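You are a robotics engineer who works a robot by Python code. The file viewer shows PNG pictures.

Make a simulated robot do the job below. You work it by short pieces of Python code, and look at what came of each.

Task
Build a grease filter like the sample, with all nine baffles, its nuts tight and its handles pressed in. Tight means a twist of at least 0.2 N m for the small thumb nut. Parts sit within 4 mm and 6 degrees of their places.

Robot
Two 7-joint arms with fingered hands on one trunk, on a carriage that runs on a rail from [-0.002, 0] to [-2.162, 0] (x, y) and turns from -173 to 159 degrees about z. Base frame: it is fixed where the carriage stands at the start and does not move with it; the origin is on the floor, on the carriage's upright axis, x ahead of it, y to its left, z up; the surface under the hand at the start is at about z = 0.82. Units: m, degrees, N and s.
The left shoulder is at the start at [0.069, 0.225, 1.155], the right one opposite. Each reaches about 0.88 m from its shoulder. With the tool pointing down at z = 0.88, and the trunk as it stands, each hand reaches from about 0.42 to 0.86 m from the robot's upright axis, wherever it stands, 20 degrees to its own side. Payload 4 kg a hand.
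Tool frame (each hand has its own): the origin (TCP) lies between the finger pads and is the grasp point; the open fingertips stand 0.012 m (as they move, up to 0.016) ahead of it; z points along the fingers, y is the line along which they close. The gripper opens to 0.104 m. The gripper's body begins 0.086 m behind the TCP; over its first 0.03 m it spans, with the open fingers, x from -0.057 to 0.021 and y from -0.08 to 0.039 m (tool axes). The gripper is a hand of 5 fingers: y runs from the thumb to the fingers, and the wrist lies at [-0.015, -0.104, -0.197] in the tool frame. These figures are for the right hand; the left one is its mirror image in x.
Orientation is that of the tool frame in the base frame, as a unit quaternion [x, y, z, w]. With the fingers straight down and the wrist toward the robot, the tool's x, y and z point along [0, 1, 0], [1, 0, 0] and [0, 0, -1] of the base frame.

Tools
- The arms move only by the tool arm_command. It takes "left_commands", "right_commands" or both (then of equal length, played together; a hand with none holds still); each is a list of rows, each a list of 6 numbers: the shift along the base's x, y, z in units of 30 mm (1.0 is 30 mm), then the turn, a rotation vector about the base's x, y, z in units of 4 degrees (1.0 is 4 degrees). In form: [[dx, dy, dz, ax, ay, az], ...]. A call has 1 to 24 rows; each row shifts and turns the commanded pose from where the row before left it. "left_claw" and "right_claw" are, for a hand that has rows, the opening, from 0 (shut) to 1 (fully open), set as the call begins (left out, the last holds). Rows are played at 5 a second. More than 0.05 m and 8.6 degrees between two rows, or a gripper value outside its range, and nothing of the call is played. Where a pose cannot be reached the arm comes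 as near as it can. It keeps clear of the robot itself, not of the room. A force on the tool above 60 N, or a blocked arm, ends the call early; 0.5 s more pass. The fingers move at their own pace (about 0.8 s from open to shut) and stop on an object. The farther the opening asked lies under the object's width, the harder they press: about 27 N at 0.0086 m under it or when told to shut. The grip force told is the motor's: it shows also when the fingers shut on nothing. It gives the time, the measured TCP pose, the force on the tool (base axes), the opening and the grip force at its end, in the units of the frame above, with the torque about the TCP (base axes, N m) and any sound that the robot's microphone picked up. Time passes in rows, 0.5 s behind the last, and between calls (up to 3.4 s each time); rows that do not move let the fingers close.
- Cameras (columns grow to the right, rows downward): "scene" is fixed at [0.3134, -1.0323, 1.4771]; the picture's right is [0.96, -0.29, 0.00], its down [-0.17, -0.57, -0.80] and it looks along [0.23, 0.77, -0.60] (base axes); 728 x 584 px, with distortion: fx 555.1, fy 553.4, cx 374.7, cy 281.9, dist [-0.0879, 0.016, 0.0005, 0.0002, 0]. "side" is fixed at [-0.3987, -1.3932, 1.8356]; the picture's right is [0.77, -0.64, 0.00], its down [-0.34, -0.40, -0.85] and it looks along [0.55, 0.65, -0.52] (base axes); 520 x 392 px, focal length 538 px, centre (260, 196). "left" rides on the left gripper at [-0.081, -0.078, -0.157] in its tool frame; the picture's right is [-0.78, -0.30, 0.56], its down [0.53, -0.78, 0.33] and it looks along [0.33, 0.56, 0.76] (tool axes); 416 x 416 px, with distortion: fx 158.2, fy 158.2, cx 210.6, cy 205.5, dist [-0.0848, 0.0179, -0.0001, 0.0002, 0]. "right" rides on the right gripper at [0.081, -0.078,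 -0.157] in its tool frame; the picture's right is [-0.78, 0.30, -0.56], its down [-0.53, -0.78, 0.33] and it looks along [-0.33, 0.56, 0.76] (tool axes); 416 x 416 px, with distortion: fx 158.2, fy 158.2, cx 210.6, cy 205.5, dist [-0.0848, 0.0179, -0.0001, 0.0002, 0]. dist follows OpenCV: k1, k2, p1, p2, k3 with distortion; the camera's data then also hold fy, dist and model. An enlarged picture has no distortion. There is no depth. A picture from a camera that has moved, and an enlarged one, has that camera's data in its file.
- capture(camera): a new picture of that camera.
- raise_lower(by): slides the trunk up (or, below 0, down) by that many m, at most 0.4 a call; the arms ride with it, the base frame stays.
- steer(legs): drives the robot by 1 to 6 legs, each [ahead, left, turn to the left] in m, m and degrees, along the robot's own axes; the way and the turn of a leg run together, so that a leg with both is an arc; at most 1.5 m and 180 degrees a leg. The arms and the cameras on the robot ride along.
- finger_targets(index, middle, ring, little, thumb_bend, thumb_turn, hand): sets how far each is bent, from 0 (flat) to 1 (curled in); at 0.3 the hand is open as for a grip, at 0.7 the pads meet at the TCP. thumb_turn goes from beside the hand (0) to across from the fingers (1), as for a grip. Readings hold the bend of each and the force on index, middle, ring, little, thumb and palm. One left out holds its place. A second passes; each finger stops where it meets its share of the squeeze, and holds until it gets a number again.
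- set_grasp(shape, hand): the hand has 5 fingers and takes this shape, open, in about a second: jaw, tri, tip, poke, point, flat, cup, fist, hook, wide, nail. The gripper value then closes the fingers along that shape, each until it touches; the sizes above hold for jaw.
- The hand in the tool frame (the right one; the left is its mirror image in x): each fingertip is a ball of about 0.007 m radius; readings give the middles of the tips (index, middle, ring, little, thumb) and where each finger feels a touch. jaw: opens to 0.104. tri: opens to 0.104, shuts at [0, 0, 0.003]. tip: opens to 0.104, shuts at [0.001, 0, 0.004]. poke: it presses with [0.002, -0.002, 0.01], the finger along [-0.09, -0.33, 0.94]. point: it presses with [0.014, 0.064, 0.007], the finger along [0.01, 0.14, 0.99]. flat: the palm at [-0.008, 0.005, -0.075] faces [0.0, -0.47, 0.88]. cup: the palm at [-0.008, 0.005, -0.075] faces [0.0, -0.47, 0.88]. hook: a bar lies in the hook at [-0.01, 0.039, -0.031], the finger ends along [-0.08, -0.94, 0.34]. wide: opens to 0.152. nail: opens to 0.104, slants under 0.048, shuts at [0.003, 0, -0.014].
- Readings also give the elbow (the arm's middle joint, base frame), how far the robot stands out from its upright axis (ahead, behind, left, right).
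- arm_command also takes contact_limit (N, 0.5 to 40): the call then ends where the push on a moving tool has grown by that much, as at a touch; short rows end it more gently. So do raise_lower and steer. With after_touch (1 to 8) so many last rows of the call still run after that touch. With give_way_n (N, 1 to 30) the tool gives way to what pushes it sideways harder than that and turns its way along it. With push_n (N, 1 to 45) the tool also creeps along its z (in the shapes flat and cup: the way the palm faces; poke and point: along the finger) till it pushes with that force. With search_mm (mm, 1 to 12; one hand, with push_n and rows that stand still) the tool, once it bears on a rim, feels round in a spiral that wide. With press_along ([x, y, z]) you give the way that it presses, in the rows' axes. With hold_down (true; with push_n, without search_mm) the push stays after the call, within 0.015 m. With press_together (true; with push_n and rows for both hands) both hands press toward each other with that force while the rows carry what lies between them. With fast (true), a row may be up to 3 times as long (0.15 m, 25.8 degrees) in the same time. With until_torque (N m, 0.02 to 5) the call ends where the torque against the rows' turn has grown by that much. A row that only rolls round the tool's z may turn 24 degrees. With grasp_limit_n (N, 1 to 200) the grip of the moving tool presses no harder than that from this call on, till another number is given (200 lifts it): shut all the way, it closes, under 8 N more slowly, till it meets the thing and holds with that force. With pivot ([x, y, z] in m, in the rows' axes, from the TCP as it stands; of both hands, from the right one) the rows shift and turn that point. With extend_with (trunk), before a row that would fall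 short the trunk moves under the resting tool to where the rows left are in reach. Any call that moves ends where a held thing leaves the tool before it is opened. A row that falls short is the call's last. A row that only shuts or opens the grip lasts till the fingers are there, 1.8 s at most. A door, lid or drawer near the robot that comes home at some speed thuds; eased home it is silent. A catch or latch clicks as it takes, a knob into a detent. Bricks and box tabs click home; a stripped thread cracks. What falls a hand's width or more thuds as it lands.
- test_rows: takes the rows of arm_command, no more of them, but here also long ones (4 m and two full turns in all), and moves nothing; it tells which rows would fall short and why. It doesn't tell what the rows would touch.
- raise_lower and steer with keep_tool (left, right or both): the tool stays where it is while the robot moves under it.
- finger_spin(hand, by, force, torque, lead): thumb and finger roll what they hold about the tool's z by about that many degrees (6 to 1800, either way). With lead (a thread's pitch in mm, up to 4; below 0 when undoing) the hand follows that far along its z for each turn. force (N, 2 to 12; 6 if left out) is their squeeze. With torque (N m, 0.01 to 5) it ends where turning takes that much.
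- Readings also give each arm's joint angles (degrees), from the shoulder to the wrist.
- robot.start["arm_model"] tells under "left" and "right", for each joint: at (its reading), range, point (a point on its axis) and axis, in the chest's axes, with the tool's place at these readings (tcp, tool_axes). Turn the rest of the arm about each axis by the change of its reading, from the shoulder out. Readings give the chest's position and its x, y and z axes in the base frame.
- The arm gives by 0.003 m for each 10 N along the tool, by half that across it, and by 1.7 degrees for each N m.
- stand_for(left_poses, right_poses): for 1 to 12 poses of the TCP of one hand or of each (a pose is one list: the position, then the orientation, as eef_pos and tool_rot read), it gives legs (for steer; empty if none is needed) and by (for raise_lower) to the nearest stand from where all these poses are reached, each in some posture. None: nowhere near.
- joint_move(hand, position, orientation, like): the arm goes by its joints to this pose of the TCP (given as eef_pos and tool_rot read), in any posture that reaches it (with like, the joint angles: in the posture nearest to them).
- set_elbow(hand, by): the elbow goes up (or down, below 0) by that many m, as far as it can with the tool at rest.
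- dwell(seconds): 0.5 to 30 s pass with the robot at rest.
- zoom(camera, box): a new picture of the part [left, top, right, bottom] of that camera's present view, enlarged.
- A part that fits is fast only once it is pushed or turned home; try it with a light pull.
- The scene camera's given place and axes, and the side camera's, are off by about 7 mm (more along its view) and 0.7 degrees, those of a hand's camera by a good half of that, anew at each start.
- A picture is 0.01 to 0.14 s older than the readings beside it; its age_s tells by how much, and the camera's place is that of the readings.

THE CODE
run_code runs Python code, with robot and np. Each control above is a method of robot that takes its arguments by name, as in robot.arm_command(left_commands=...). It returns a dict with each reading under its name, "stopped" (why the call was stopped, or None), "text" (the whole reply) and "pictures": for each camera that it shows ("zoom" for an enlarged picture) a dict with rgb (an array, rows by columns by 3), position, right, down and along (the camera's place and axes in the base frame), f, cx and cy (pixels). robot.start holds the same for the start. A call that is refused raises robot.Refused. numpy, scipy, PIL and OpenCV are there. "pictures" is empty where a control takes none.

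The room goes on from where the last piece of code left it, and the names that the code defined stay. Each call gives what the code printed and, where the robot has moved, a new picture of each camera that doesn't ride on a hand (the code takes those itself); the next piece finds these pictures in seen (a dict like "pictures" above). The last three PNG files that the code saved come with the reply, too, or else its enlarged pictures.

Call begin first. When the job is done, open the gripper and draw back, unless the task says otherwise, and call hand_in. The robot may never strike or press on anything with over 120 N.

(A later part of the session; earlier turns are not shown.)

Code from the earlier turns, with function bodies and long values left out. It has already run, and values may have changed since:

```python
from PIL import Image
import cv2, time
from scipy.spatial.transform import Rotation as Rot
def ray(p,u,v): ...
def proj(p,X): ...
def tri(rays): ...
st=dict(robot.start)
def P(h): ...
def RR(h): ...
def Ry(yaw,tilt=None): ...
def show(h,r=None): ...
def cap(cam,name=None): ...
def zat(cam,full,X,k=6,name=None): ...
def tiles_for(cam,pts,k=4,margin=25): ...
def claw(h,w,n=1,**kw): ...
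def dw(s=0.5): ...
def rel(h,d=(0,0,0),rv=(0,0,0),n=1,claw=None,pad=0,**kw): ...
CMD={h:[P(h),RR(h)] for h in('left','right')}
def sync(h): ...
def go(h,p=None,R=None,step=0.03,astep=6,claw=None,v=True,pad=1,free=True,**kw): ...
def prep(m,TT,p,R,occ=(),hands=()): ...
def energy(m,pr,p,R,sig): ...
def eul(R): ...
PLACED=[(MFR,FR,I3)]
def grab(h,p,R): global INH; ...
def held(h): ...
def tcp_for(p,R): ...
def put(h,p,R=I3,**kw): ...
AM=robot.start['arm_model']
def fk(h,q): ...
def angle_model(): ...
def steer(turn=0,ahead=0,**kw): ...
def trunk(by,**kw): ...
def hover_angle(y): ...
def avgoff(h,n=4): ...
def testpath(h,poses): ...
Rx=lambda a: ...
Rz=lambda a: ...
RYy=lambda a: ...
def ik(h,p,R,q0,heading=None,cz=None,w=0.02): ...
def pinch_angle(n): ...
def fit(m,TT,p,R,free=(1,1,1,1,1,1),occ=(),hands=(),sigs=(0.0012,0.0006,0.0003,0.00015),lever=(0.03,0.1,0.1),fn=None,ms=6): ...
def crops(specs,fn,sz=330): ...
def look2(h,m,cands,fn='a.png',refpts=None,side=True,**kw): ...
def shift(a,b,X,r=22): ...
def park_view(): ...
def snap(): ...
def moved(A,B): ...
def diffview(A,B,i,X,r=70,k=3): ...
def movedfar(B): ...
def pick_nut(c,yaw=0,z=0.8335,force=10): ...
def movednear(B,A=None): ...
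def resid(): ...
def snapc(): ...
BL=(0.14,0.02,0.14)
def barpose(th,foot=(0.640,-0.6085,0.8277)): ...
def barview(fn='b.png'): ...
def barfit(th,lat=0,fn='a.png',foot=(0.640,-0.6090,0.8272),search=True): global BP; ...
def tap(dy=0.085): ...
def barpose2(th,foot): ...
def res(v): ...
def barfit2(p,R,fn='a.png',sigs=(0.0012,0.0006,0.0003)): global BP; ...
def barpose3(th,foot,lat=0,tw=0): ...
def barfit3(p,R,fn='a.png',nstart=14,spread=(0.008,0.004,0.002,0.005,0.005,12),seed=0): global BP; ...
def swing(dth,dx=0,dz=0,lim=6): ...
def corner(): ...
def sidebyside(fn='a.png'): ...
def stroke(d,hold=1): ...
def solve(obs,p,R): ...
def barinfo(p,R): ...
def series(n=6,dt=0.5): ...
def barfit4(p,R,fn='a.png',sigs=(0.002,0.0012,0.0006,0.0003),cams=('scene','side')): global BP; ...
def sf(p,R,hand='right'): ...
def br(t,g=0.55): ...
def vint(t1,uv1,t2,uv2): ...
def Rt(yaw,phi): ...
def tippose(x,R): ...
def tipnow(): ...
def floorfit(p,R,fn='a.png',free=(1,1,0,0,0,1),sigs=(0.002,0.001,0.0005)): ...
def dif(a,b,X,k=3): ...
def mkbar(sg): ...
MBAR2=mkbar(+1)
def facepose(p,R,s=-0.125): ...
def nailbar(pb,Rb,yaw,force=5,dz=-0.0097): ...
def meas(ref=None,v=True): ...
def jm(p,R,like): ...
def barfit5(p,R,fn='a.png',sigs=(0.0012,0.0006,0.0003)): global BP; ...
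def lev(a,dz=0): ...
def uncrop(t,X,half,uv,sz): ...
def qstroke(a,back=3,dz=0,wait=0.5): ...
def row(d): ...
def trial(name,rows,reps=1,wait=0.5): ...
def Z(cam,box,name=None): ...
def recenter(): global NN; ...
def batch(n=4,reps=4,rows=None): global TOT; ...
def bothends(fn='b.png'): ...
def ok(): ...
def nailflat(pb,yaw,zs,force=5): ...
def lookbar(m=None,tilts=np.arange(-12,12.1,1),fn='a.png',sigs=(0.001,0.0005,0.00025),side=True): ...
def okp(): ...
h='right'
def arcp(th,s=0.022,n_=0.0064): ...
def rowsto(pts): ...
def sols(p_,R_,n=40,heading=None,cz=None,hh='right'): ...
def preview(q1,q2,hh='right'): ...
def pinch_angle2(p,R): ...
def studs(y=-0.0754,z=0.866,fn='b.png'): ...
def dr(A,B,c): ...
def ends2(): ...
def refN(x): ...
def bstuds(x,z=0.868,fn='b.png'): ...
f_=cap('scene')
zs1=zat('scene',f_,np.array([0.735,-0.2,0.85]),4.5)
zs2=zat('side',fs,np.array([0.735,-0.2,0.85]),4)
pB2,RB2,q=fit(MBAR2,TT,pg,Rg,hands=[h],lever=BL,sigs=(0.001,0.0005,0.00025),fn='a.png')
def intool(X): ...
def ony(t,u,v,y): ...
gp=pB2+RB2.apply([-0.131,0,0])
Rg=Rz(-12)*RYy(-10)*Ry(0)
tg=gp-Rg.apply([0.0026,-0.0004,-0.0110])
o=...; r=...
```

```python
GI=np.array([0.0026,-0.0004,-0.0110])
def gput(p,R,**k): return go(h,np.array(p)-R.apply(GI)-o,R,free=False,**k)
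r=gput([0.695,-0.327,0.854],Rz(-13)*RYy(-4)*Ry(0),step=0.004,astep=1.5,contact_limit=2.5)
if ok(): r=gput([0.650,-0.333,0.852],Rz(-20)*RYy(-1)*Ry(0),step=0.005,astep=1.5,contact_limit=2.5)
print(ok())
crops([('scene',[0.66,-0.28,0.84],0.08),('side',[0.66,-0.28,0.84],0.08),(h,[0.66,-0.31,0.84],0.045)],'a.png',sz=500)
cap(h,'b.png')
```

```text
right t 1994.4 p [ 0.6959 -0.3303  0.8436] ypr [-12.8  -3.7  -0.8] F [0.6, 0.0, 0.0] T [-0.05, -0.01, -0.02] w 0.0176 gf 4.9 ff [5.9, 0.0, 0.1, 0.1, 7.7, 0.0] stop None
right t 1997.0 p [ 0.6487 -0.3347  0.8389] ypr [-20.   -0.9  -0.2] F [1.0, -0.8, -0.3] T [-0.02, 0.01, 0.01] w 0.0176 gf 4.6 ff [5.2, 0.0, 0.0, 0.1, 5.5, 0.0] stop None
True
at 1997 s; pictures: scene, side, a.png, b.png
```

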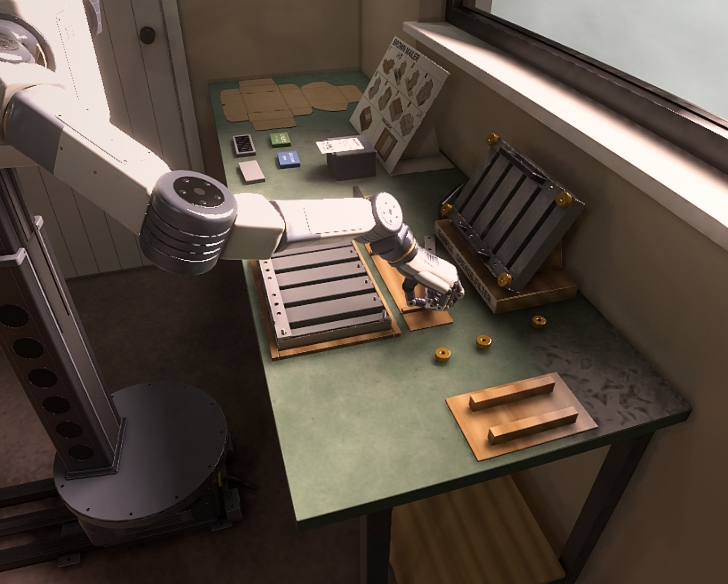

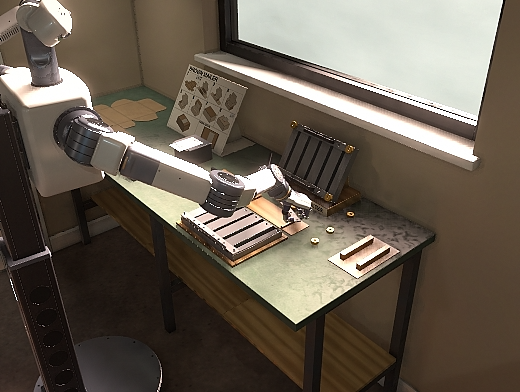

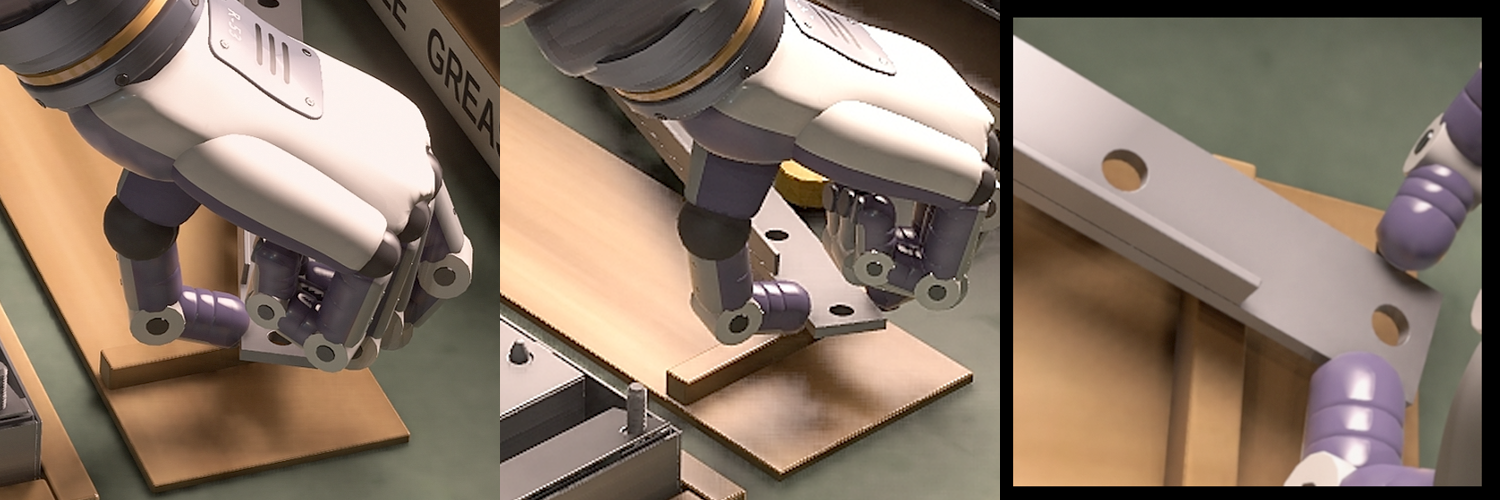

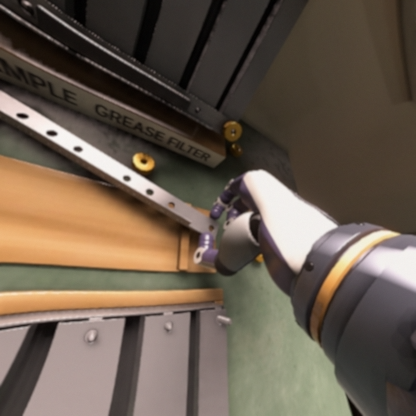

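```python
r=go(h,CMD[h][0]+[0,0,-0.0085],step=0.002,contact_limit=2,free=False)
claw(h,0.032,4); show(h)
r=go(h,CMD[h][0]+[0,0,0.025],step=0.005,contact_limit=3,free=False)
go(h,[0.66,-0.27,0.93],Ry(-20))
pg=np.array([0.694,-0.210,0.8315]); Rg=Rz(70)*RYy(3.4)
EE=[pg+Rg.apply([s,0,0]) for s in (-.12,-.05,.05,.12)]
TT=tiles_for('scene',EE,k=5,margin=60)+tiles_for(h,EE,k=3,margin=45)+tiles_for('side',EE,k=5,margin=40)
pB2,RB2,q=fit(MBAR2,TT,pg,Rg,hands=[h],lever=BL,sigs=(0.003,0.002,0.001,0.0005,0.00025),fn='a.png'); print(pB2,eul(RB2),q)
```

```text
right t 1998.3 p [ 0.6487 -0.3354  0.8315] ypr [-20.   -0.9  -0.2] F [-0.4, 0.5, -1.0] T [0.01, -0.01, -0.04] w 0.0176 gf 4.6 ff [5.3, 0.0, 0.1, 0.0, 5.6, 0.1] stop None
right t 1999.9 p [ 0.6486 -0.3354  0.8317] ypr [-20.   -0.9  -0.2] F [-0.2, 0.5, 0.7] T [0.02, 0.03, 0.0] w 0.0331 gf 0.1 ff [0.0, 0.0, 0.0, 0.0, 0.0, 0.0] stop None
right t 2001.6 p [ 0.6501 -0.3359  0.8557] ypr [-20.   -0.9  -0.2] F [-0.9, 0.4, 0.6] T [-0.01, 0.01, 0.0] w 0.0331 gf 0.1 ff [0.0, 0.0, 0.1, 0.0, 0.0, 0.1] stop None
right t 2002.8 p [ 0.6598 -0.2691  0.9297] ypr [-20.   0.  -0.] F [0.3, 0.7, -0.9] T [-0.03, -0.01, 0.01] w 0.0331 gf 0.2 ff [0.0, 0.0, 0.0, 0.0, 0.0, 0.2] stop None
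[ 0.6952 -0.2093  0.8318] [-2.49  2.99 68.89] 1.196673663674664
at 2003 s; pictures: scene, side, a.png
```

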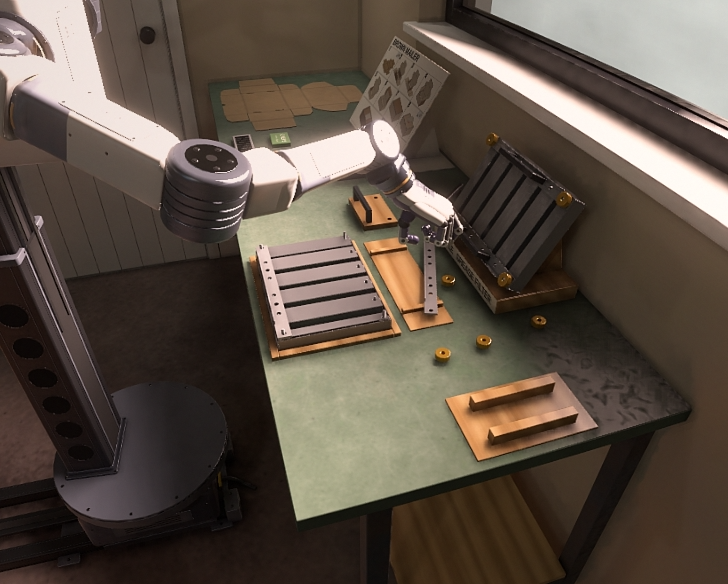

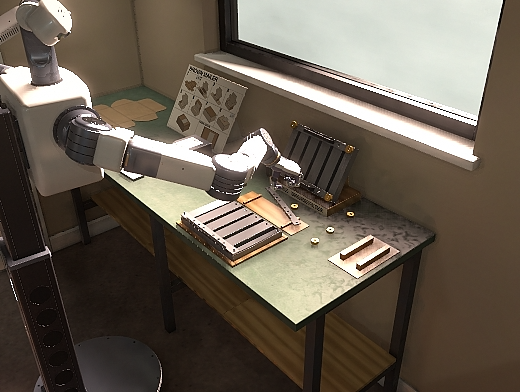

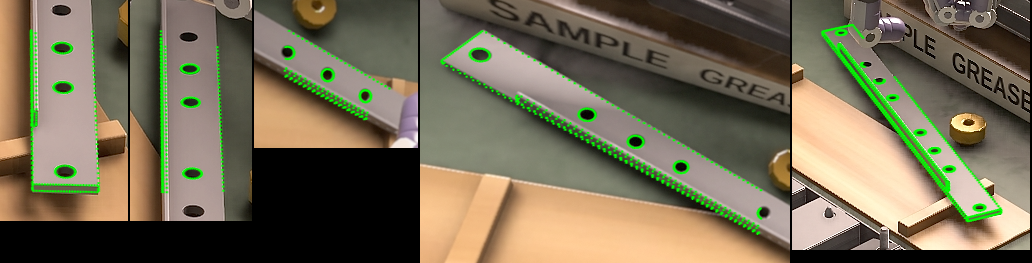

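```python
def chain(path,q0,hd=None,cz=None,hh='right',v=False):
    qq=np.array(q0,float); rg=np.array(AM[hh]['range']); worst=(0,999); zmin=9
    for p_,R_ in path:
        qq,e_,el=ik(hh,p_,R_,qq,hd,cz); mg=np.minimum(qq-rg[:,0],rg[:,1]-qq).min(); worst=(max(worst[0],e_),min(worst[1],mg)); zmin=min(zmin,el[2])
        if v: print('  ',qq,e_,el)
    return worst,zmin,qq
PP=[([0.695,-0.209,0.822],Ry(-21)),([0.60,-0.22,0.91],Ry(0))]+[([0.53,-0.22,0.91],Ry(a)) for a in range(30,181,30)]+[([0.554,-0.209,0.89],Ry(180)),([0.554,-0.209,0.85],Ry(180))]
for hd in (0,10,20,30):
    for cz in (1.16,1.22,1.28):
        print(hd,cz,chain(PP,st['right_joint angles'],hd,cz))
```

```text
0 1.16 ((0, np.float64(0.0)), np.float64(1.058), array([  80.,   24.,  -92.,   56.,  106., -111., -146.]))
0 1.22 ((0, np.float64(1.0)), np.float64(1.093), array([  72.,   21.,  -86.,   50.,   97., -110., -150.]))
0 1.28 ((0, np.float64(7.0)), np.float64(1.127), array([  69.,   16.,  -90.,   39.,   96., -104., -156.]))
10 1.16 ((0, np.float64(0.0)), np.float64(1.068), array([  76.,   42.,  -86.,   70.,  105., -111., -139.]))
10 1.22 ((0, np.float64(4.0)), np.float64(1.104), array([  69.,   39.,  -83.,   65.,  100., -107., -143.]))
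10 1.28 ((0, np.float64(10.0)), np.float64(1.137), array([  65.,   35.,  -87.,   57.,   98., -102., -148.]))
20 1.16 ((0, np.float64(2.0)), np.float64(1.091), array([  73.,   59.,  -84.,   81.,  107., -108., -136.]))
20 1.22 ((0, np.float64(8.0)), np.float64(1.128), array([  67.,   56.,  -84.,   76.,  104., -102., -140.]))
20 1.28 ((np.float64(0.1), np.float64(14.0)), np.float64(1.161), array([  61.,   52.,  -85.,   69.,  102.,  -97., -145.]))
30 1.16 ((0, np.float64(7.0)), np.float64(1.127), array([  78.,   76.,  -95.,   88.,  112., -101., -138.]))
30 1.22 ((0, np.float64(3.0)), np.float64(1.167), array([-63., 136.,  -0.,  84., -22.,  67.,  12.]))
30 1.28 ((np.float64(27.6), np.float64(0.0)), np.float64(1.199), array([-66., 134.,   0.,  88., -25.,  54.,  12.]))
at 2003 s; pictures: none, as the robot has not moved
```

```python
go(h,[0.54,-0.34,1.0],Ry(-10)); steer(19); show(h)
go(h,[0.66,-0.21,0.93],Ry(-21)); print(st['right_joint angles'],st['right_elbow'])
testpath(h,PP)
print(chain(PP,st['right_joint angles'],v=True))
```

```text
right t 2004.7 p [ 0.5394 -0.3401  0.9992] ypr [-9.8 -0.1 -0.1] F [-0.6, -0.1, 0.2] T [-0.01, 0.03, 0.0] w 0.0331 gf 0.0 ff [0.1, 0.0, 0.1, 0.1, 0.0, 0.0] stop None
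[0.0019, -0.0023, 13.2] None
[]
right t 2006.3 p [ 0.6216 -0.1465  0.9983] ypr [ 9.2 -0.1 -0.1] F [0.0, 0.1, 0.9] T [0.02, -0.01, 0.02] w 0.0331 gf 0.0 ff [0.0, 0.1, 0.0, 0.0, 0.0, 0.0] stop None
right t 2007.8 p [ 0.6603 -0.2093  0.9312] ypr [-21.1  -0.1  -0.2] F [0.7, 0.4, 0.3] T [-0.02, -0.01, 0.02] w 0.0331 gf 0.0 ff [0.0, 0.0, 0.0, 0.0, 0.1, 0.0] stop None
[61.6, 56.8, -78.6, 97.4, 35.4, -72.7, 84.4] [0.357, -0.428, 1.19]
every row is in reach
   [ 55.  46. -81.  76.  30. -59.  85.] 0.0 [ 0.372 -0.382  1.145]
   [ 57.  68. -82. 109.  34. -56.  72.] 0.0 [ 0.309 -0.475  1.209]
   [ 57.  79. -87. 116.  45. -35.  41.] 0.0 [ 0.262 -0.509  1.242]
   [ 54.  78. -81. 106.  93. -33. -29.] 0.0 [ 0.266 -0.507  1.236]
   [ 53.  72. -75.  94. 114. -53. -71.] 0.0 [ 0.291 -0.488  1.215]
   [ 57.  63. -75.  84. 115. -75. -97.] 0.0 [ 0.329 -0.457  1.198]
   [  62.   55.  -78.   77.  110.  -93. -118.] 0.0 [ 0.364 -0.42   1.191]
   [  66.   49.  -83.   76.  101. -104. -140.] 0.0 [ 0.387 -0.391  1.192]
   [  66.   43.  -84.   66.  100. -104. -144.] 0.0 [ 0.402 -0.362  1.181]
   [  63.   40.  -85.   61.   98. -100. -147.] 0.0 [ 0.403 -0.348  1.165]
((0, np.float64(11.0)), np.float64(1.145), array([  63.,   40.,  -85.,   61.,   98., -100., -147.]))
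at 2008 s; pictures: scene, side
```

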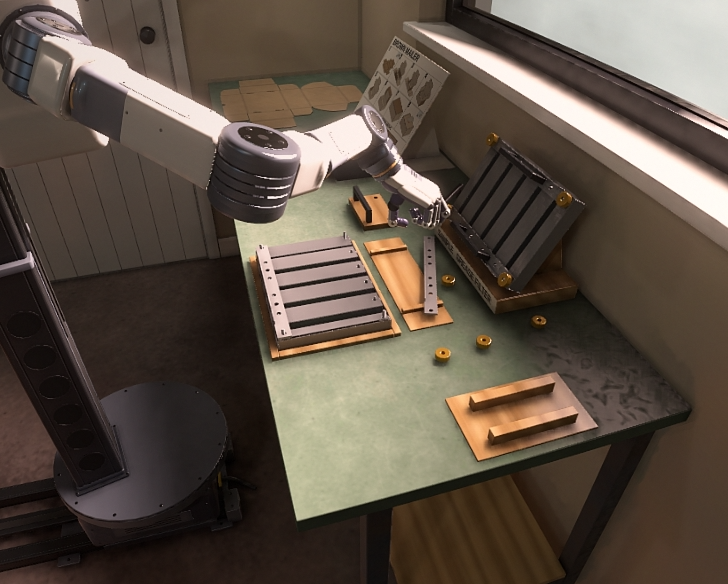

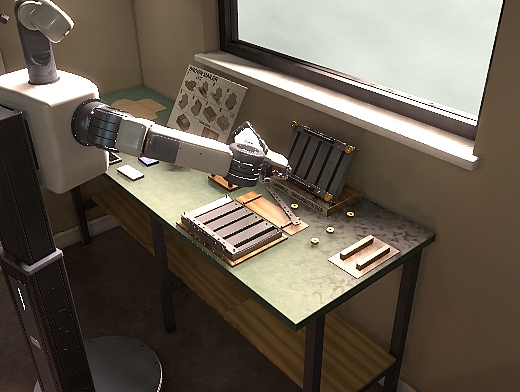

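```python
Rg=Ry(-21.1); tgt_=pB2-Rg.apply([0.0026,-0.0004,0])
go(h,[tgt_[0]-0.02,tgt_[1],0.875],Rg,step=0.012,v=False)
r=go(h,[tgt_[0],tgt_[1],0.848],Rg,step=0.005,contact_limit=2.5,free=False)
if not r['stopped']:
    o=avgoff(h,2); print(o)
    r=go(h,np.array([tgt_[0],tgt_[1],pB2[2]-0.0092])-o,step=0.002,contact_limit=2.5,free=False)
    crops([('scene',pB2+[0.015,0,0.015],0.05),('side',pB2+[0.015,0,0.015],0.05),(h,pB2+[0.0,0,0.005],0.04)],'b.png',sz=450)
    if P(h)[2]<0.8255:
        claw(h,0.0,5,grasp_limit_n=5); show(h); print(st[h+'_fingertips']); grab(h,pB2,RB2)
        if ok():
            go(h,CMD[h][0]+[-0.002,0,0.008],step=0.004,free=False); go(h,CMD[h][0]+[-0.012,0,0.016],step=0.007,free=False); dw(1); print(ok())
            lookbar(); print(st['right_fingertips'])
```

```text
right t 2011.0 p [ 0.6936 -0.21    0.8498] ypr [-21.2  -0.2  -0.3] F [-0.1, -0.5, -0.1] T [-0.03, 0.01, -0.02] w 0.0331 gf 0.0 ff [0.1, 0.1, 0.0, 0.0, 0.0, 0.1] stop None
[[ 0.0004  0.003   0.0019]
 [-0.0011  0.0001  0.0027]]
[-0.0004  0.0015  0.0023]
right t 2016.6 p [ 0.6958 -0.2112  0.8213] ypr [-20.9   0.3  -0. ] F [-0.9, 0.5, -0.2] T [0.0, -0.02, -0.01] w 0.0331 gf 0.2 ff [0.1, 0.1, 0.0, 0.0, 0.0, 0.0] stop None
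right t 2018.4 p [ 0.6933 -0.2112  0.8215] ypr [-20.9   0.2   0. ] F [-0.7, 0.0, 2.3] T [0.01, -0.03, -0.01] w 0.0192 gf 4.9 ff [5.2, 0.0, 0.0, 0.0, 5.8, 0.1] stop None
[[0.0035, 0.0164, -0.0128], [-0.0084, -0.0044, -0.0554], [-0.0254, -0.0072, -0.0619], [-0.0365, -0.0072, -0.0679], [0.0034, -0.0176, -0.0145]]
right t 2019.3 p [ 0.6924 -0.2118  0.8281] ypr [-20.9   0.3  -0. ] F [-0.3, -0.6, -0.2] T [0.03, 0.0, 0.04] w 0.0183 gf 5.0 ff [4.7, 0.0, 0.0, 0.0, 4.7, 0.1] stop None
right t 2020.3 p [ 0.6792 -0.2125  0.8455] ypr [-20.9   0.2   0. ] F [-1.0, -0.3, -0.8] T [-0.01, -0.01, 0.03] w 0.0189 gf 4.9 ff [5.2, 0.0, 0.1, 0.1, 5.1, 0.0] stop None
True
bar [ 0.6797 -0.2087  0.8539] [ 3.78  5.39 69.33] q 1.07
in hand [ 0.0039 -0.0029 -0.0097]
[[0.0035, 0.0164, -0.0128], [-0.0077, -0.0033, -0.0569], [-0.0257, -0.005, -0.0641], [-0.0362, -0.006, -0.0692], [0.0034, -0.0176, -0.0145]]
at 2021 s; pictures: scene, side, b.png, a.png
```

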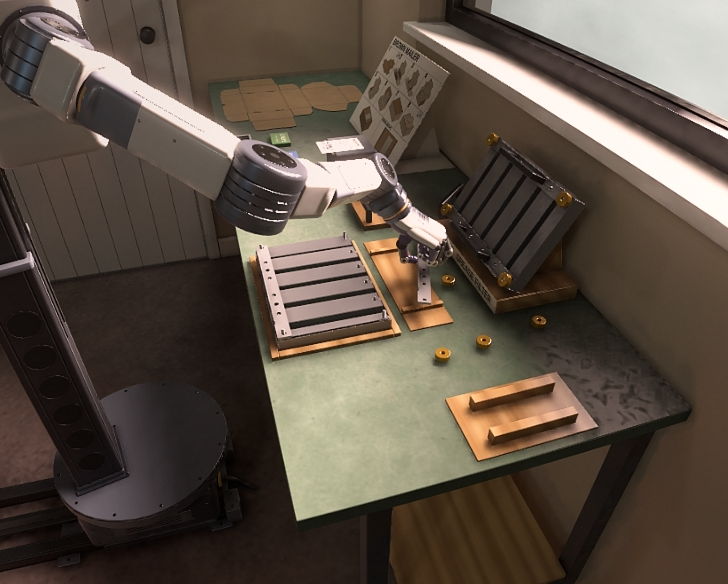

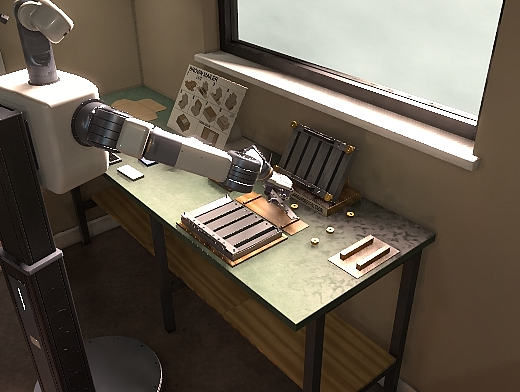

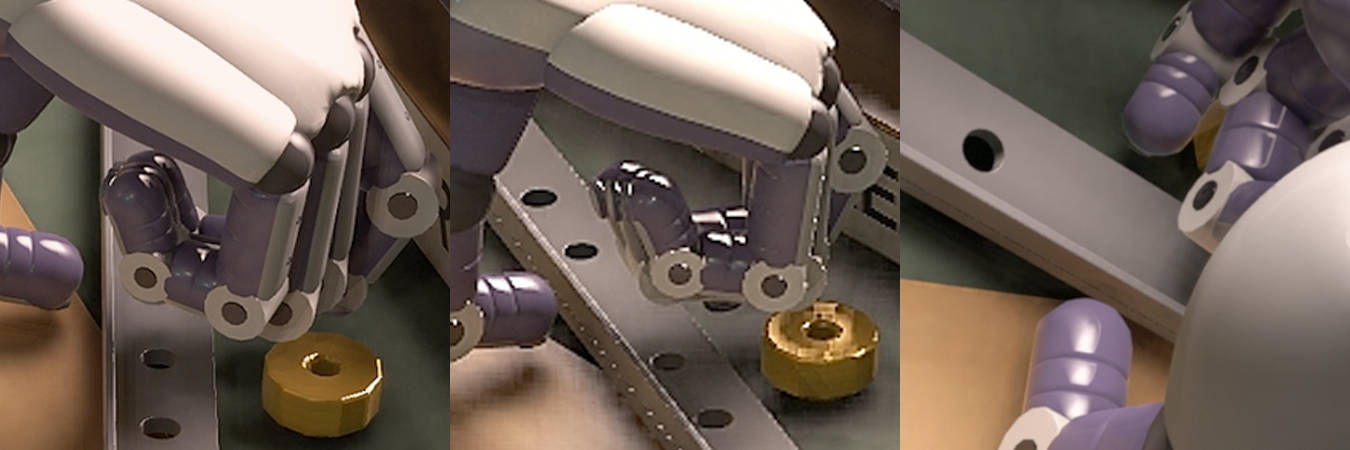

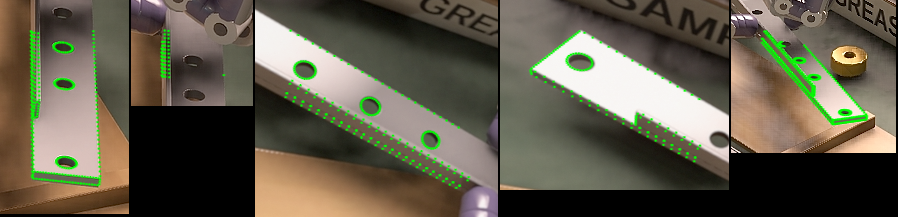

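```python
go(h,CMD[h][0]+[-0.02,0,0.05],step=0.01,free=False)
STEPS=[([0.60,-0.22,0.91],85)]+[([0.535,-0.22,0.91],a) for a in (120,150,180,210,240,270)]
poses=[tcp_for(np.array(p_),Rz(a)) for p_,a in STEPS]+[tcp_for(np.array([0.554,-0.209,0.86]),Rz(270))]
testpath(h,poses)
print(chain(poses,st['right_joint angles']))
```

```text
right t 2022.5 p [ 0.6726 -0.2121  0.8638] ypr [-20.9   0.3  -0. ] F [0.3, 0.5, -1.1] T [0.02, 0.01, 0.02] w 0.0062 gf 0.0 ff [0.0, 0.0, 0.1, 0.1, 0.1, 0.0] stop stopped in row 4 (right hand): the held thing left the tool; the commanded pose is now the measured one
every row is in reach
((np.float64(0.1), np.float64(6.0)), np.float64(1.155), array([  63.,   36.,  -84.,   56.,   96., -106., -145.]))
at 2023 s; pictures: scene, side
```

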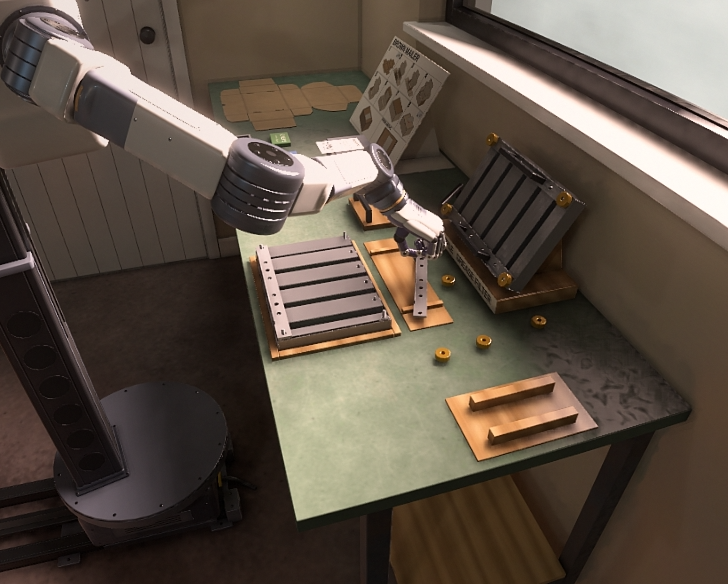

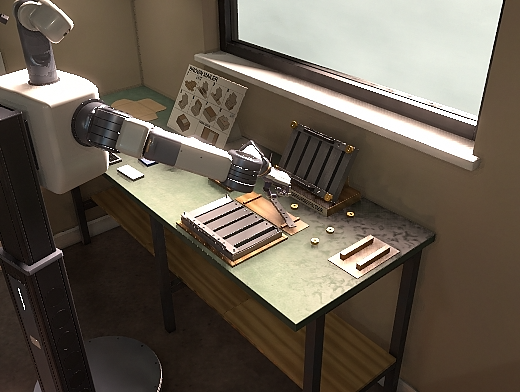

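```python
sync(h); go(h,[0.65,-0.25,0.94],Ry(-20),claw=0.019/0.104,step=0.015)
pg=np.array([0.677,-0.215,0.8315]); Rg=Rz(71)*RYy(3.4)
EE=[pg+Rg.apply([s,0,0]) for s in (-.12,-.05,.05,.12)]
TT=tiles_for('scene',EE,k=5,margin=60)+tiles_for(h,EE,k=3,margin=45)+tiles_for('side',EE,k=5,margin=40)
def gfit(m,TT,pg,Rg,dx=0.012,dy=0.016,dyaw=6,fn='a.png'):
    pr=prep(m,TT,pg,Rg,PLACED,[h]); best=(-1e9,)
    for a in np.arange(-dx,dx+1e-6,0.002):
        for b in np.arange(-dy,dy+1e-6,0.002):
            for c in np.arange(-dyaw,dyaw+.1,1):
                e=energy(m,pr,pg+[a,b,0],Rz(c)*Rg,0.0012)
                if e>best[0]: best=(e,pg+[a,b,0],Rz(c)*Rg)
    return fit(m,TT,best[1],best[2],hands=[h],lever=BL,sigs=(0.001,0.0005,0.00025),fn=fn)
pB2,RB2,q=gfit(MBAR2,TT,pg,Rg); print(pB2,eul(RB2),q)
# side view of the nails
Xv=np.array([0.50,-0.50,1.02]); dv=Xv-f_['position']; dv/=np.linalg.norm(dv)
yv=np.cross(dv,[0,0,1]); yv/=np.linalg.norm(yv); Rv=Rot.from_matrix(np.c_[dv,yv,np.cross(dv,yv)]); print(Rv.as_matrix())
testpath(h,[(Xv,Rv)])
```

```text
right t 2024.2 p [ 0.6488 -0.2489  0.9407] ypr [-20.   -0.1  -0.1] F [-0.1, 0.8, -0.7] T [0.01, 0.02, -0.03] w 0.0184 gf 0.0 ff [0.0, 0.1, 0.1, 0.1, 0.0, 0.0] stop None
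[ 0.6755 -0.2118  0.832 ] [-2.15  3.07 68.  ] 1.1553517616290363
[[ 0.2525  0.946  -0.2033]
 [ 0.7369 -0.3242 -0.5932]
 [-0.627   0.     -0.779 ]]
every row is in reach
at 2024 s; pictures: scene, side, a.png
```

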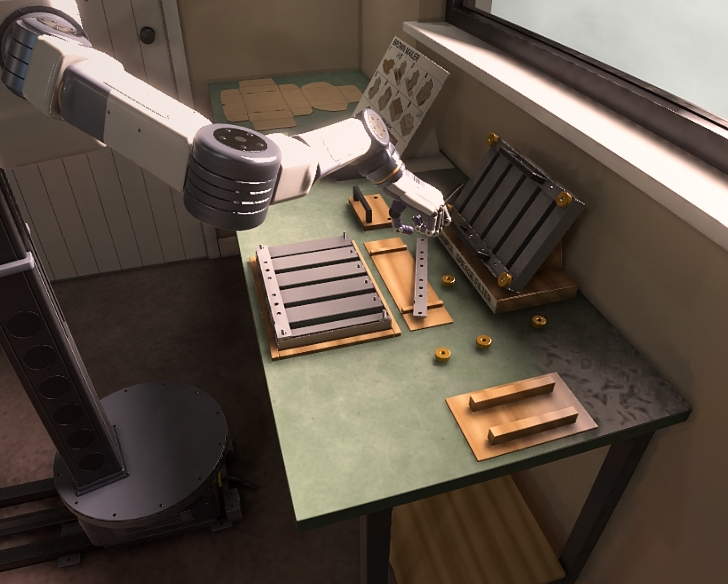

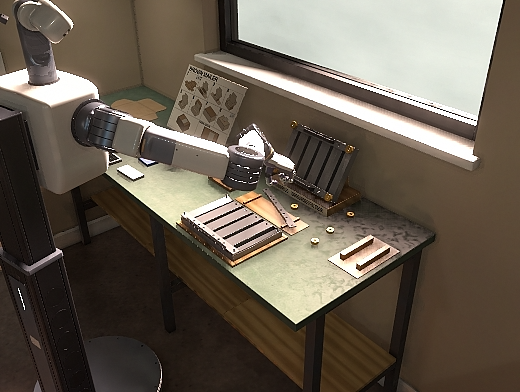

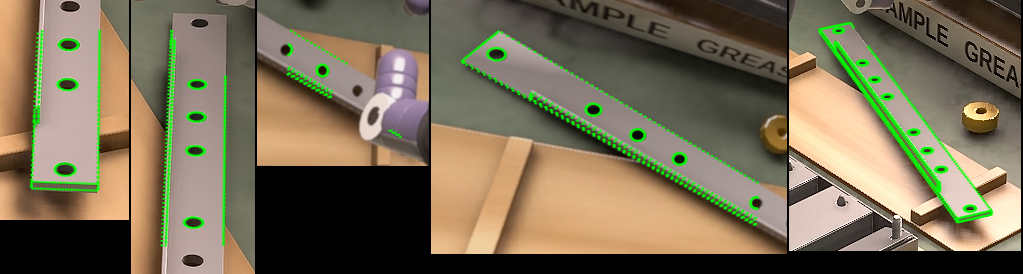

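```python
go(h,Xv,Rv); dw(); print(st['right_joint angles'],st['right_elbow'],st['right_fingertips'])
def sideview(fn,half=0.035,zc=-0.015):
    f=cap('scene'); c=P(h)+RR(h).apply([0.003,0,zc]); t=zat('scene',f,c,6)
    n=900; g=np.linspace(-half,half,n); Y,Zz=np.meshgrid(g,g)
    X=P(h)+RR(h).apply(np.c_[np.full(n*n,0.003),Y.ravel(),Zz.ravel()+zc]); uv=proj(t,X).astype(np.float32)
    im=cv2.remap(t['rgb'],uv[:,0].reshape(n,n),uv[:,1].reshape(n,n),cv2.INTER_CUBIC); im=np.ascontiguousarray((255*(im/255.)**0.65).astype(np.uint8))
    px=lambda y,z:(int((y+half)/2/half*n),int((z-zc+half)/2/half*n))
    for z in np.arange(-0.02,0.0051,0.005): cv2.line(im,px(-0.004,z),px(0.004,z),(255,255,0),1); cv2.putText(im,str(round(z*1e3)),px(0.0045,z),0,0.5,(255,255,0),1)
    for y in (-0.012,0.012): cv2.line(im,px(y,0.004),px(y,0.01),(255,0,0),1)
    for k in (0,4):
        b_=st[h+'_fingertips'][k]; cv2.circle(im,px(b_[1],b_[2]),int(0.007/2/half*n),(0,255,0),1)
    Image.fromarray(im).save(fn)
sideview('a.png')
```

```text
right t 2027.1 p [ 0.4991 -0.4996  1.0201] ypr [-15.   11.7 -37. ] F [0.2, 0.1, 0.6] T [-0.04, 0.02, 0.0] w 0.0184 gf 0.0 ff [0.0, 0.0, 0.1, 0.0, 0.0, 0.0] stop None
[60.1, 95.2, -80.9, 119.4, 30.7, -83.8, 56.9] [0.1892, -0.5373, 1.2925] [[0.0028, 0.0174, -0.0124], [-0.0072, -0.0034, -0.0464], [-0.0254, -0.0072, -0.055], [-0.0369, -0.0078, -0.0607], [0.0029, -0.0179, -0.0157]]
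at 2028 s; pictures: scene, side, a.png
```

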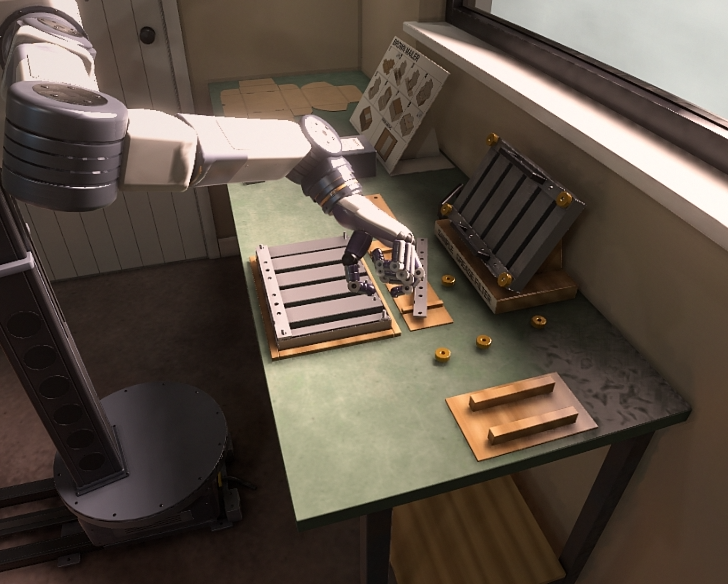

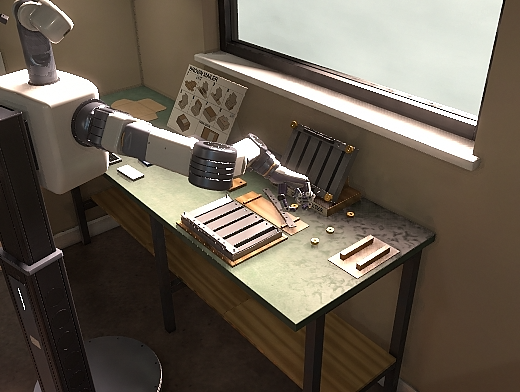

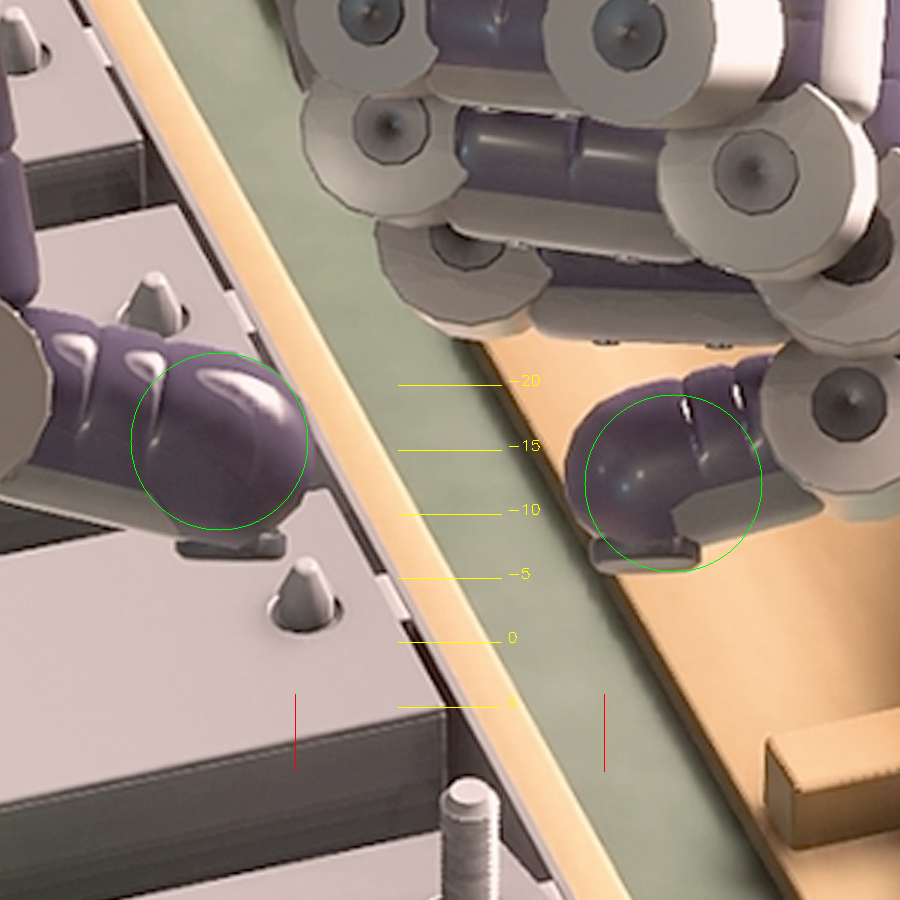

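```python
go(h,[0.62,-0.28,0.96],Ry(-21),claw=0.034/0.104); print(st['right_joint angles'],st['right_elbow'])
Rg=Rz(68)*RYy(3.1)*Rz(-90)*Ry(0); GI=np.array([0.003,-0.0004,-0.0122])
tg=pB2-Rg.apply(GI)
go(h,tg+[-0.005,0,0.05],Rg,step=0.015,v=False); go(h,tg+[0,0,0.028],Rg,step=0.006,v=False); o=avgoff(h,3); print(o)
r=go(h,tg-o,step=0.002,contact_limit=2.5,free=False); print(P(h)-tg)
if P(h)[2]<tg[2]+0.002:
    claw(h,0.0,5,grasp_limit_n=8); show(h); print(st[h+'_fingertips']); grab(h,pB2,RB2)
    go(h,CMD[h][0]+[0,0,0.012],step=0.004,free=False); dw(1); show(h); print(ok())
    lookbar(); print(st['right_fingertips'], 'true in hand',intool(held(h)[0]),eul(INH[1]))
```

```text
right t 2030.0 p [ 0.6202 -0.2795  0.9589] ypr [-20.9  -0.1  -0.1] F [-0.5, 0.2, -0.4] T [0.01, -0.01, -0.04] w 0.0342 gf 0.1 ff [0.1, 0.0, 0.0, 0.0, 0.1, 0.1] stop None
[61.9, 71.5, -79.0, 107.8, 39.0, -69.0, 82.3] [0.3032, -0.4839, 1.2279]
[[ 0.0009 -0.0006 -0.    ]
 [-0.0003 -0.0005  0.0013]
 [-0.0001 -0.0002  0.0018]]
[ 0.0002 -0.0005  0.001 ]
right t 2040.5 p [ 0.6746 -0.214   0.8199] ypr [-21.7   1.2  -2.7] F [-0.4, -0.4, 0.1] T [0.03, 0.04, -0.04] w 0.0342 gf 0.1 ff [0.0, 0.0, 0.1, 0.0, 0.0, 0.0] stop None
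[ 0.0001  0.0014 -0.0001]
right t 2042.7 p [ 0.6739 -0.2146  0.8207] ypr [-21.7   1.1  -2.7] F [0.2, 0.9, 2.6] T [-0.01, -0.03, -0.03] w 0.018 gf 7.9 ff [8.2, 0.0, 0.0, 0.0, 8.9, 0.0] stop None
[[0.0032, 0.0167, -0.0121], [-0.0083, -0.003, -0.0573], [-0.0248, -0.0056, -0.0639], [-0.0371, -0.0061, -0.0693], [0.0021, -0.0186, -0.0149]]
right t 2043.8 p [ 0.6752 -0.2139  0.8316] ypr [-21.8   1.2  -2.6] F [0.2, -0.6, -1.4] T [0.01, 0.03, 0.02] w 0.0173 gf 8.2 ff [7.4, 0.0, 0.0, 0.0, 7.4, 0.0] stop None
right t 2044.8 p [ 0.675  -0.2141  0.8314] ypr [-21.8   1.1  -2.7] F [-0.8, 0.9, 0.4] T [-0.04, 0.02, 0.0] w 0.0173 gf 7.7 ff [7.5, 0.1, 0.0, 0.0, 7.3, 0.0] stop None
True
bar [ 0.6763 -0.2097  0.8412] [ 3.87  5.51 67.17] q 1.09
in hand [ 0.005  -0.0001 -0.0104]
[[0.0025, 0.0159, -0.0129], [-0.0079, -0.0017, -0.059], [-0.025, -0.0038, -0.0658], [-0.0369, -0.0049, -0.0705], [0.0022, -0.0185, -0.0152]] true in hand [ 0.0041 -0.0004 -0.01  ] [-176.11   -2.45    0.91]
at 2045 s; pictures: scene, side, a.png
```

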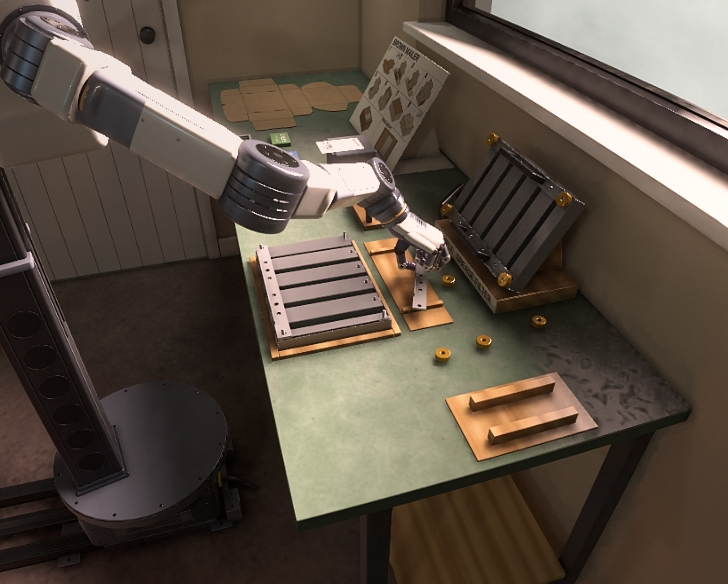

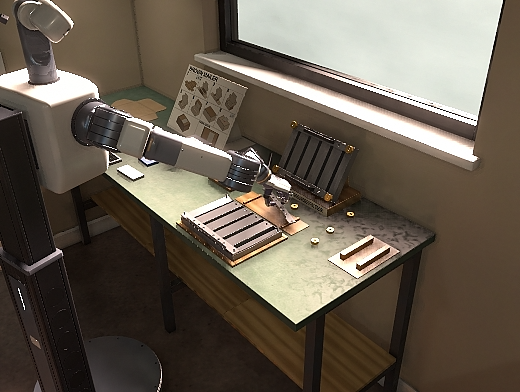

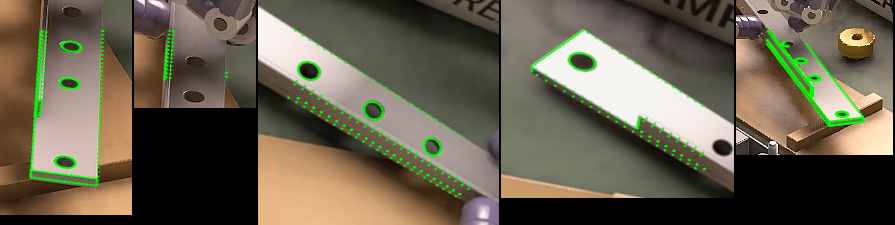

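```python
def tl():
    print('   w',st[h+'_gripper_width'],'gf',st[h+'_finger_force'],'ff',st[h+'_finger forces'],st[h+'_fingertips'][0],st[h+'_fingertips'][4],st['stopped'])
for i in range(3):
    dw(1.5); tl()
    if st['stopped']: break
lookbar(tilts=np.arange(-4,4.1,1)); print('true in hand',intool(held(h)[0]),eul(INH[1]))
print([k for k in st if k.startswith('right')]); print({k:st[k] for k in st if 'touch' in k})
```

```text
w 0.0173 gf 8.1 ff [7.3, 0.0, 0.0, 0.0, 7.0, 0.2] [0.0032, 0.016, -0.0123] [0.0022, -0.0185, -0.0152] None
   w 0.0173 gf 7.6 ff [7.3, 0.0, 0.0, 0.1, 7.0, 0.0] [0.0032, 0.016, -0.0123] [0.0022, -0.0185, -0.0152] None
   w 0.0173 gf 7.7 ff [7.3, 0.0, 0.1, 0.0, 7.0, 0.1] [0.0032, 0.016, -0.0123] [0.0022, -0.0185, -0.0152] None
bar [ 0.6761 -0.2092  0.8411] [ 5.53  5.93 68.59] q 1.07
in hand [ 0.0054 -0.0006 -0.0103]
true in hand [ 0.0044 -0.0008 -0.0099] [-174.53   -2.87   -0.5 ]
['right_eef_pos', 'right_tool_rot', 'right_wrist_force', 'right_wrist_torque', 'right_gripper_width', 'right_finger_force', 'right_shape', 'right_bend', 'right_finger forces', 'right_fingertips', 'right_joint angles', 'right_elbow', "right joints allow a turn about the tool's z of", 'right hand out of reach, approached as far as the arm can', 'right_mean force', 'right_touch']
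{'left_touch': [None, None, None, None, [-0.0008, -0.0281, 0.0034]], 'right_touch': [[-0.001, 0.011, -0.0071], None, None, None, [0.0, -0.0114, -0.0109]]}
at 2049 s; pictures: scene, side, a.png
```

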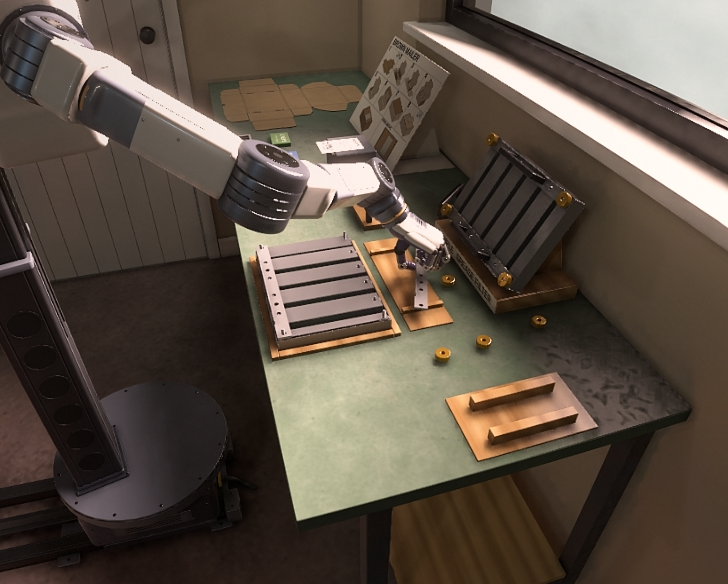

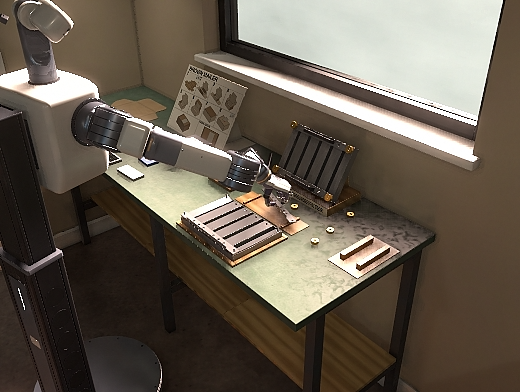

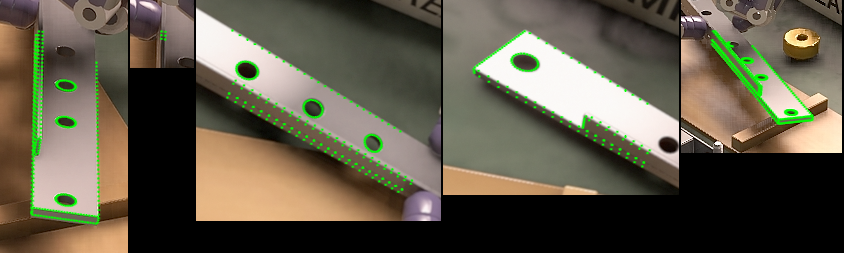

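```python
def tl():
    print('   w',st[h+'_gripper_width'],'gf',st[h+'_finger_force'],'ff',st[h+'_finger forces'],st[h+'_fingertips'][0],st[h+'_fingertips'][4],'touch',st[h+'_touch'][0],st[h+'_touch'][4],st['stopped'])
put(h,[0.674,-0.2095,0.850],Rz(69)*Rx(4),step=0.004,astep=1.5,free=False); tl()
if ok():
    lookbar(tilts=np.arange(-4,8.1,1)); print('true in hand',intool(held(h)[0]),eul(INH[1]))
    put(h,[0.674,-0.2095,0.850],Rz(69)*Rx(4),step=0.004,astep=1.5,free=False); tl()
if ok():
    put(h,[0.645,-0.2105,0.850],Rz(90)*Rx(3),step=0.005,astep=3,free=False); tl()
if ok():
    lookbar(tilts=np.arange(-4,8.1,1)); print('true in hand',intool(held(h)[0]),eul(INH[1]))
```

```text
right t 2050.7 p [ 0.6732 -0.2137  0.8398] ypr [-21.2  -2.2   2.1] F [-0.1, 0.3, -1.1] T [0.01, 0.01, -0.02] w 0.0173 gf 8.1 ff [7.3, 0.1, 0.1, 0.0, 7.1, 0.0] stop None
   w 0.0173 gf 8.1 ff [7.3, 0.1, 0.1, 0.0, 7.1, 0.0] [0.0032, 0.016, -0.0123] [0.0022, -0.0185, -0.0152] touch [-0.001, 0.0116, -0.0074] [0.0, -0.0116, -0.0096] None
bar [ 0.6732 -0.2111  0.8506] [ 3.02  0.57 68.98] q 1.09
in hand [ 0.0036 -0.0006 -0.011 ]
true in hand [ 0.0029 -0.0007 -0.0107] [-175.51   -3.43   -0.49]
right t 2051.3 p [ 0.6745 -0.211   0.8392] ypr [-21.2  -1.8   3. ] F [0.3, 0.2, -0.6] T [-0.02, 0.02, -0.01] w 0.0173 gf 7.8 ff [7.2, 0.0, 0.1, 0.0, 7.1, 0.0] stop None
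   w 0.0173 gf 7.8 ff [7.2, 0.0, 0.1, 0.0, 7.1, 0.0] [0.0032, 0.016, -0.0123] [0.0022, -0.0185, -0.0152] touch [-0.0013, 0.0105, -0.0068] [-0.0009, -0.0122, -0.0105] None
right t 2053.2 p [ 0.646  -0.2129  0.8397] ypr [-0.7 -1.8  3.2] F [-0.3, -0.3, -1.4] T [0.01, -0.01, -0.01] w 0.0176 gf 7.9 ff [7.8, 0.0, 0.1, 0.1, 7.7, 0.0] stop None
   w 0.0176 gf 7.9 ff [7.8, 0.0, 0.1, 0.1, 7.7, 0.0] [0.0032, 0.016, -0.0123] [0.0042, -0.0196, -0.0144] touch [-0.0016, 0.0111, -0.0082] [0.0022, -0.0121, -0.0114] None
bar [ 0.6438 -0.2089  0.849 ] [ 0.98  0.26 86.08] q 0.95
in hand [ 0.0052 -0.0019 -0.0099]
true in hand [ 0.0045 -0.0019 -0.0091] [-177.76   -3.79    3.43]
at 2053 s; pictures: scene, side, a.png
```

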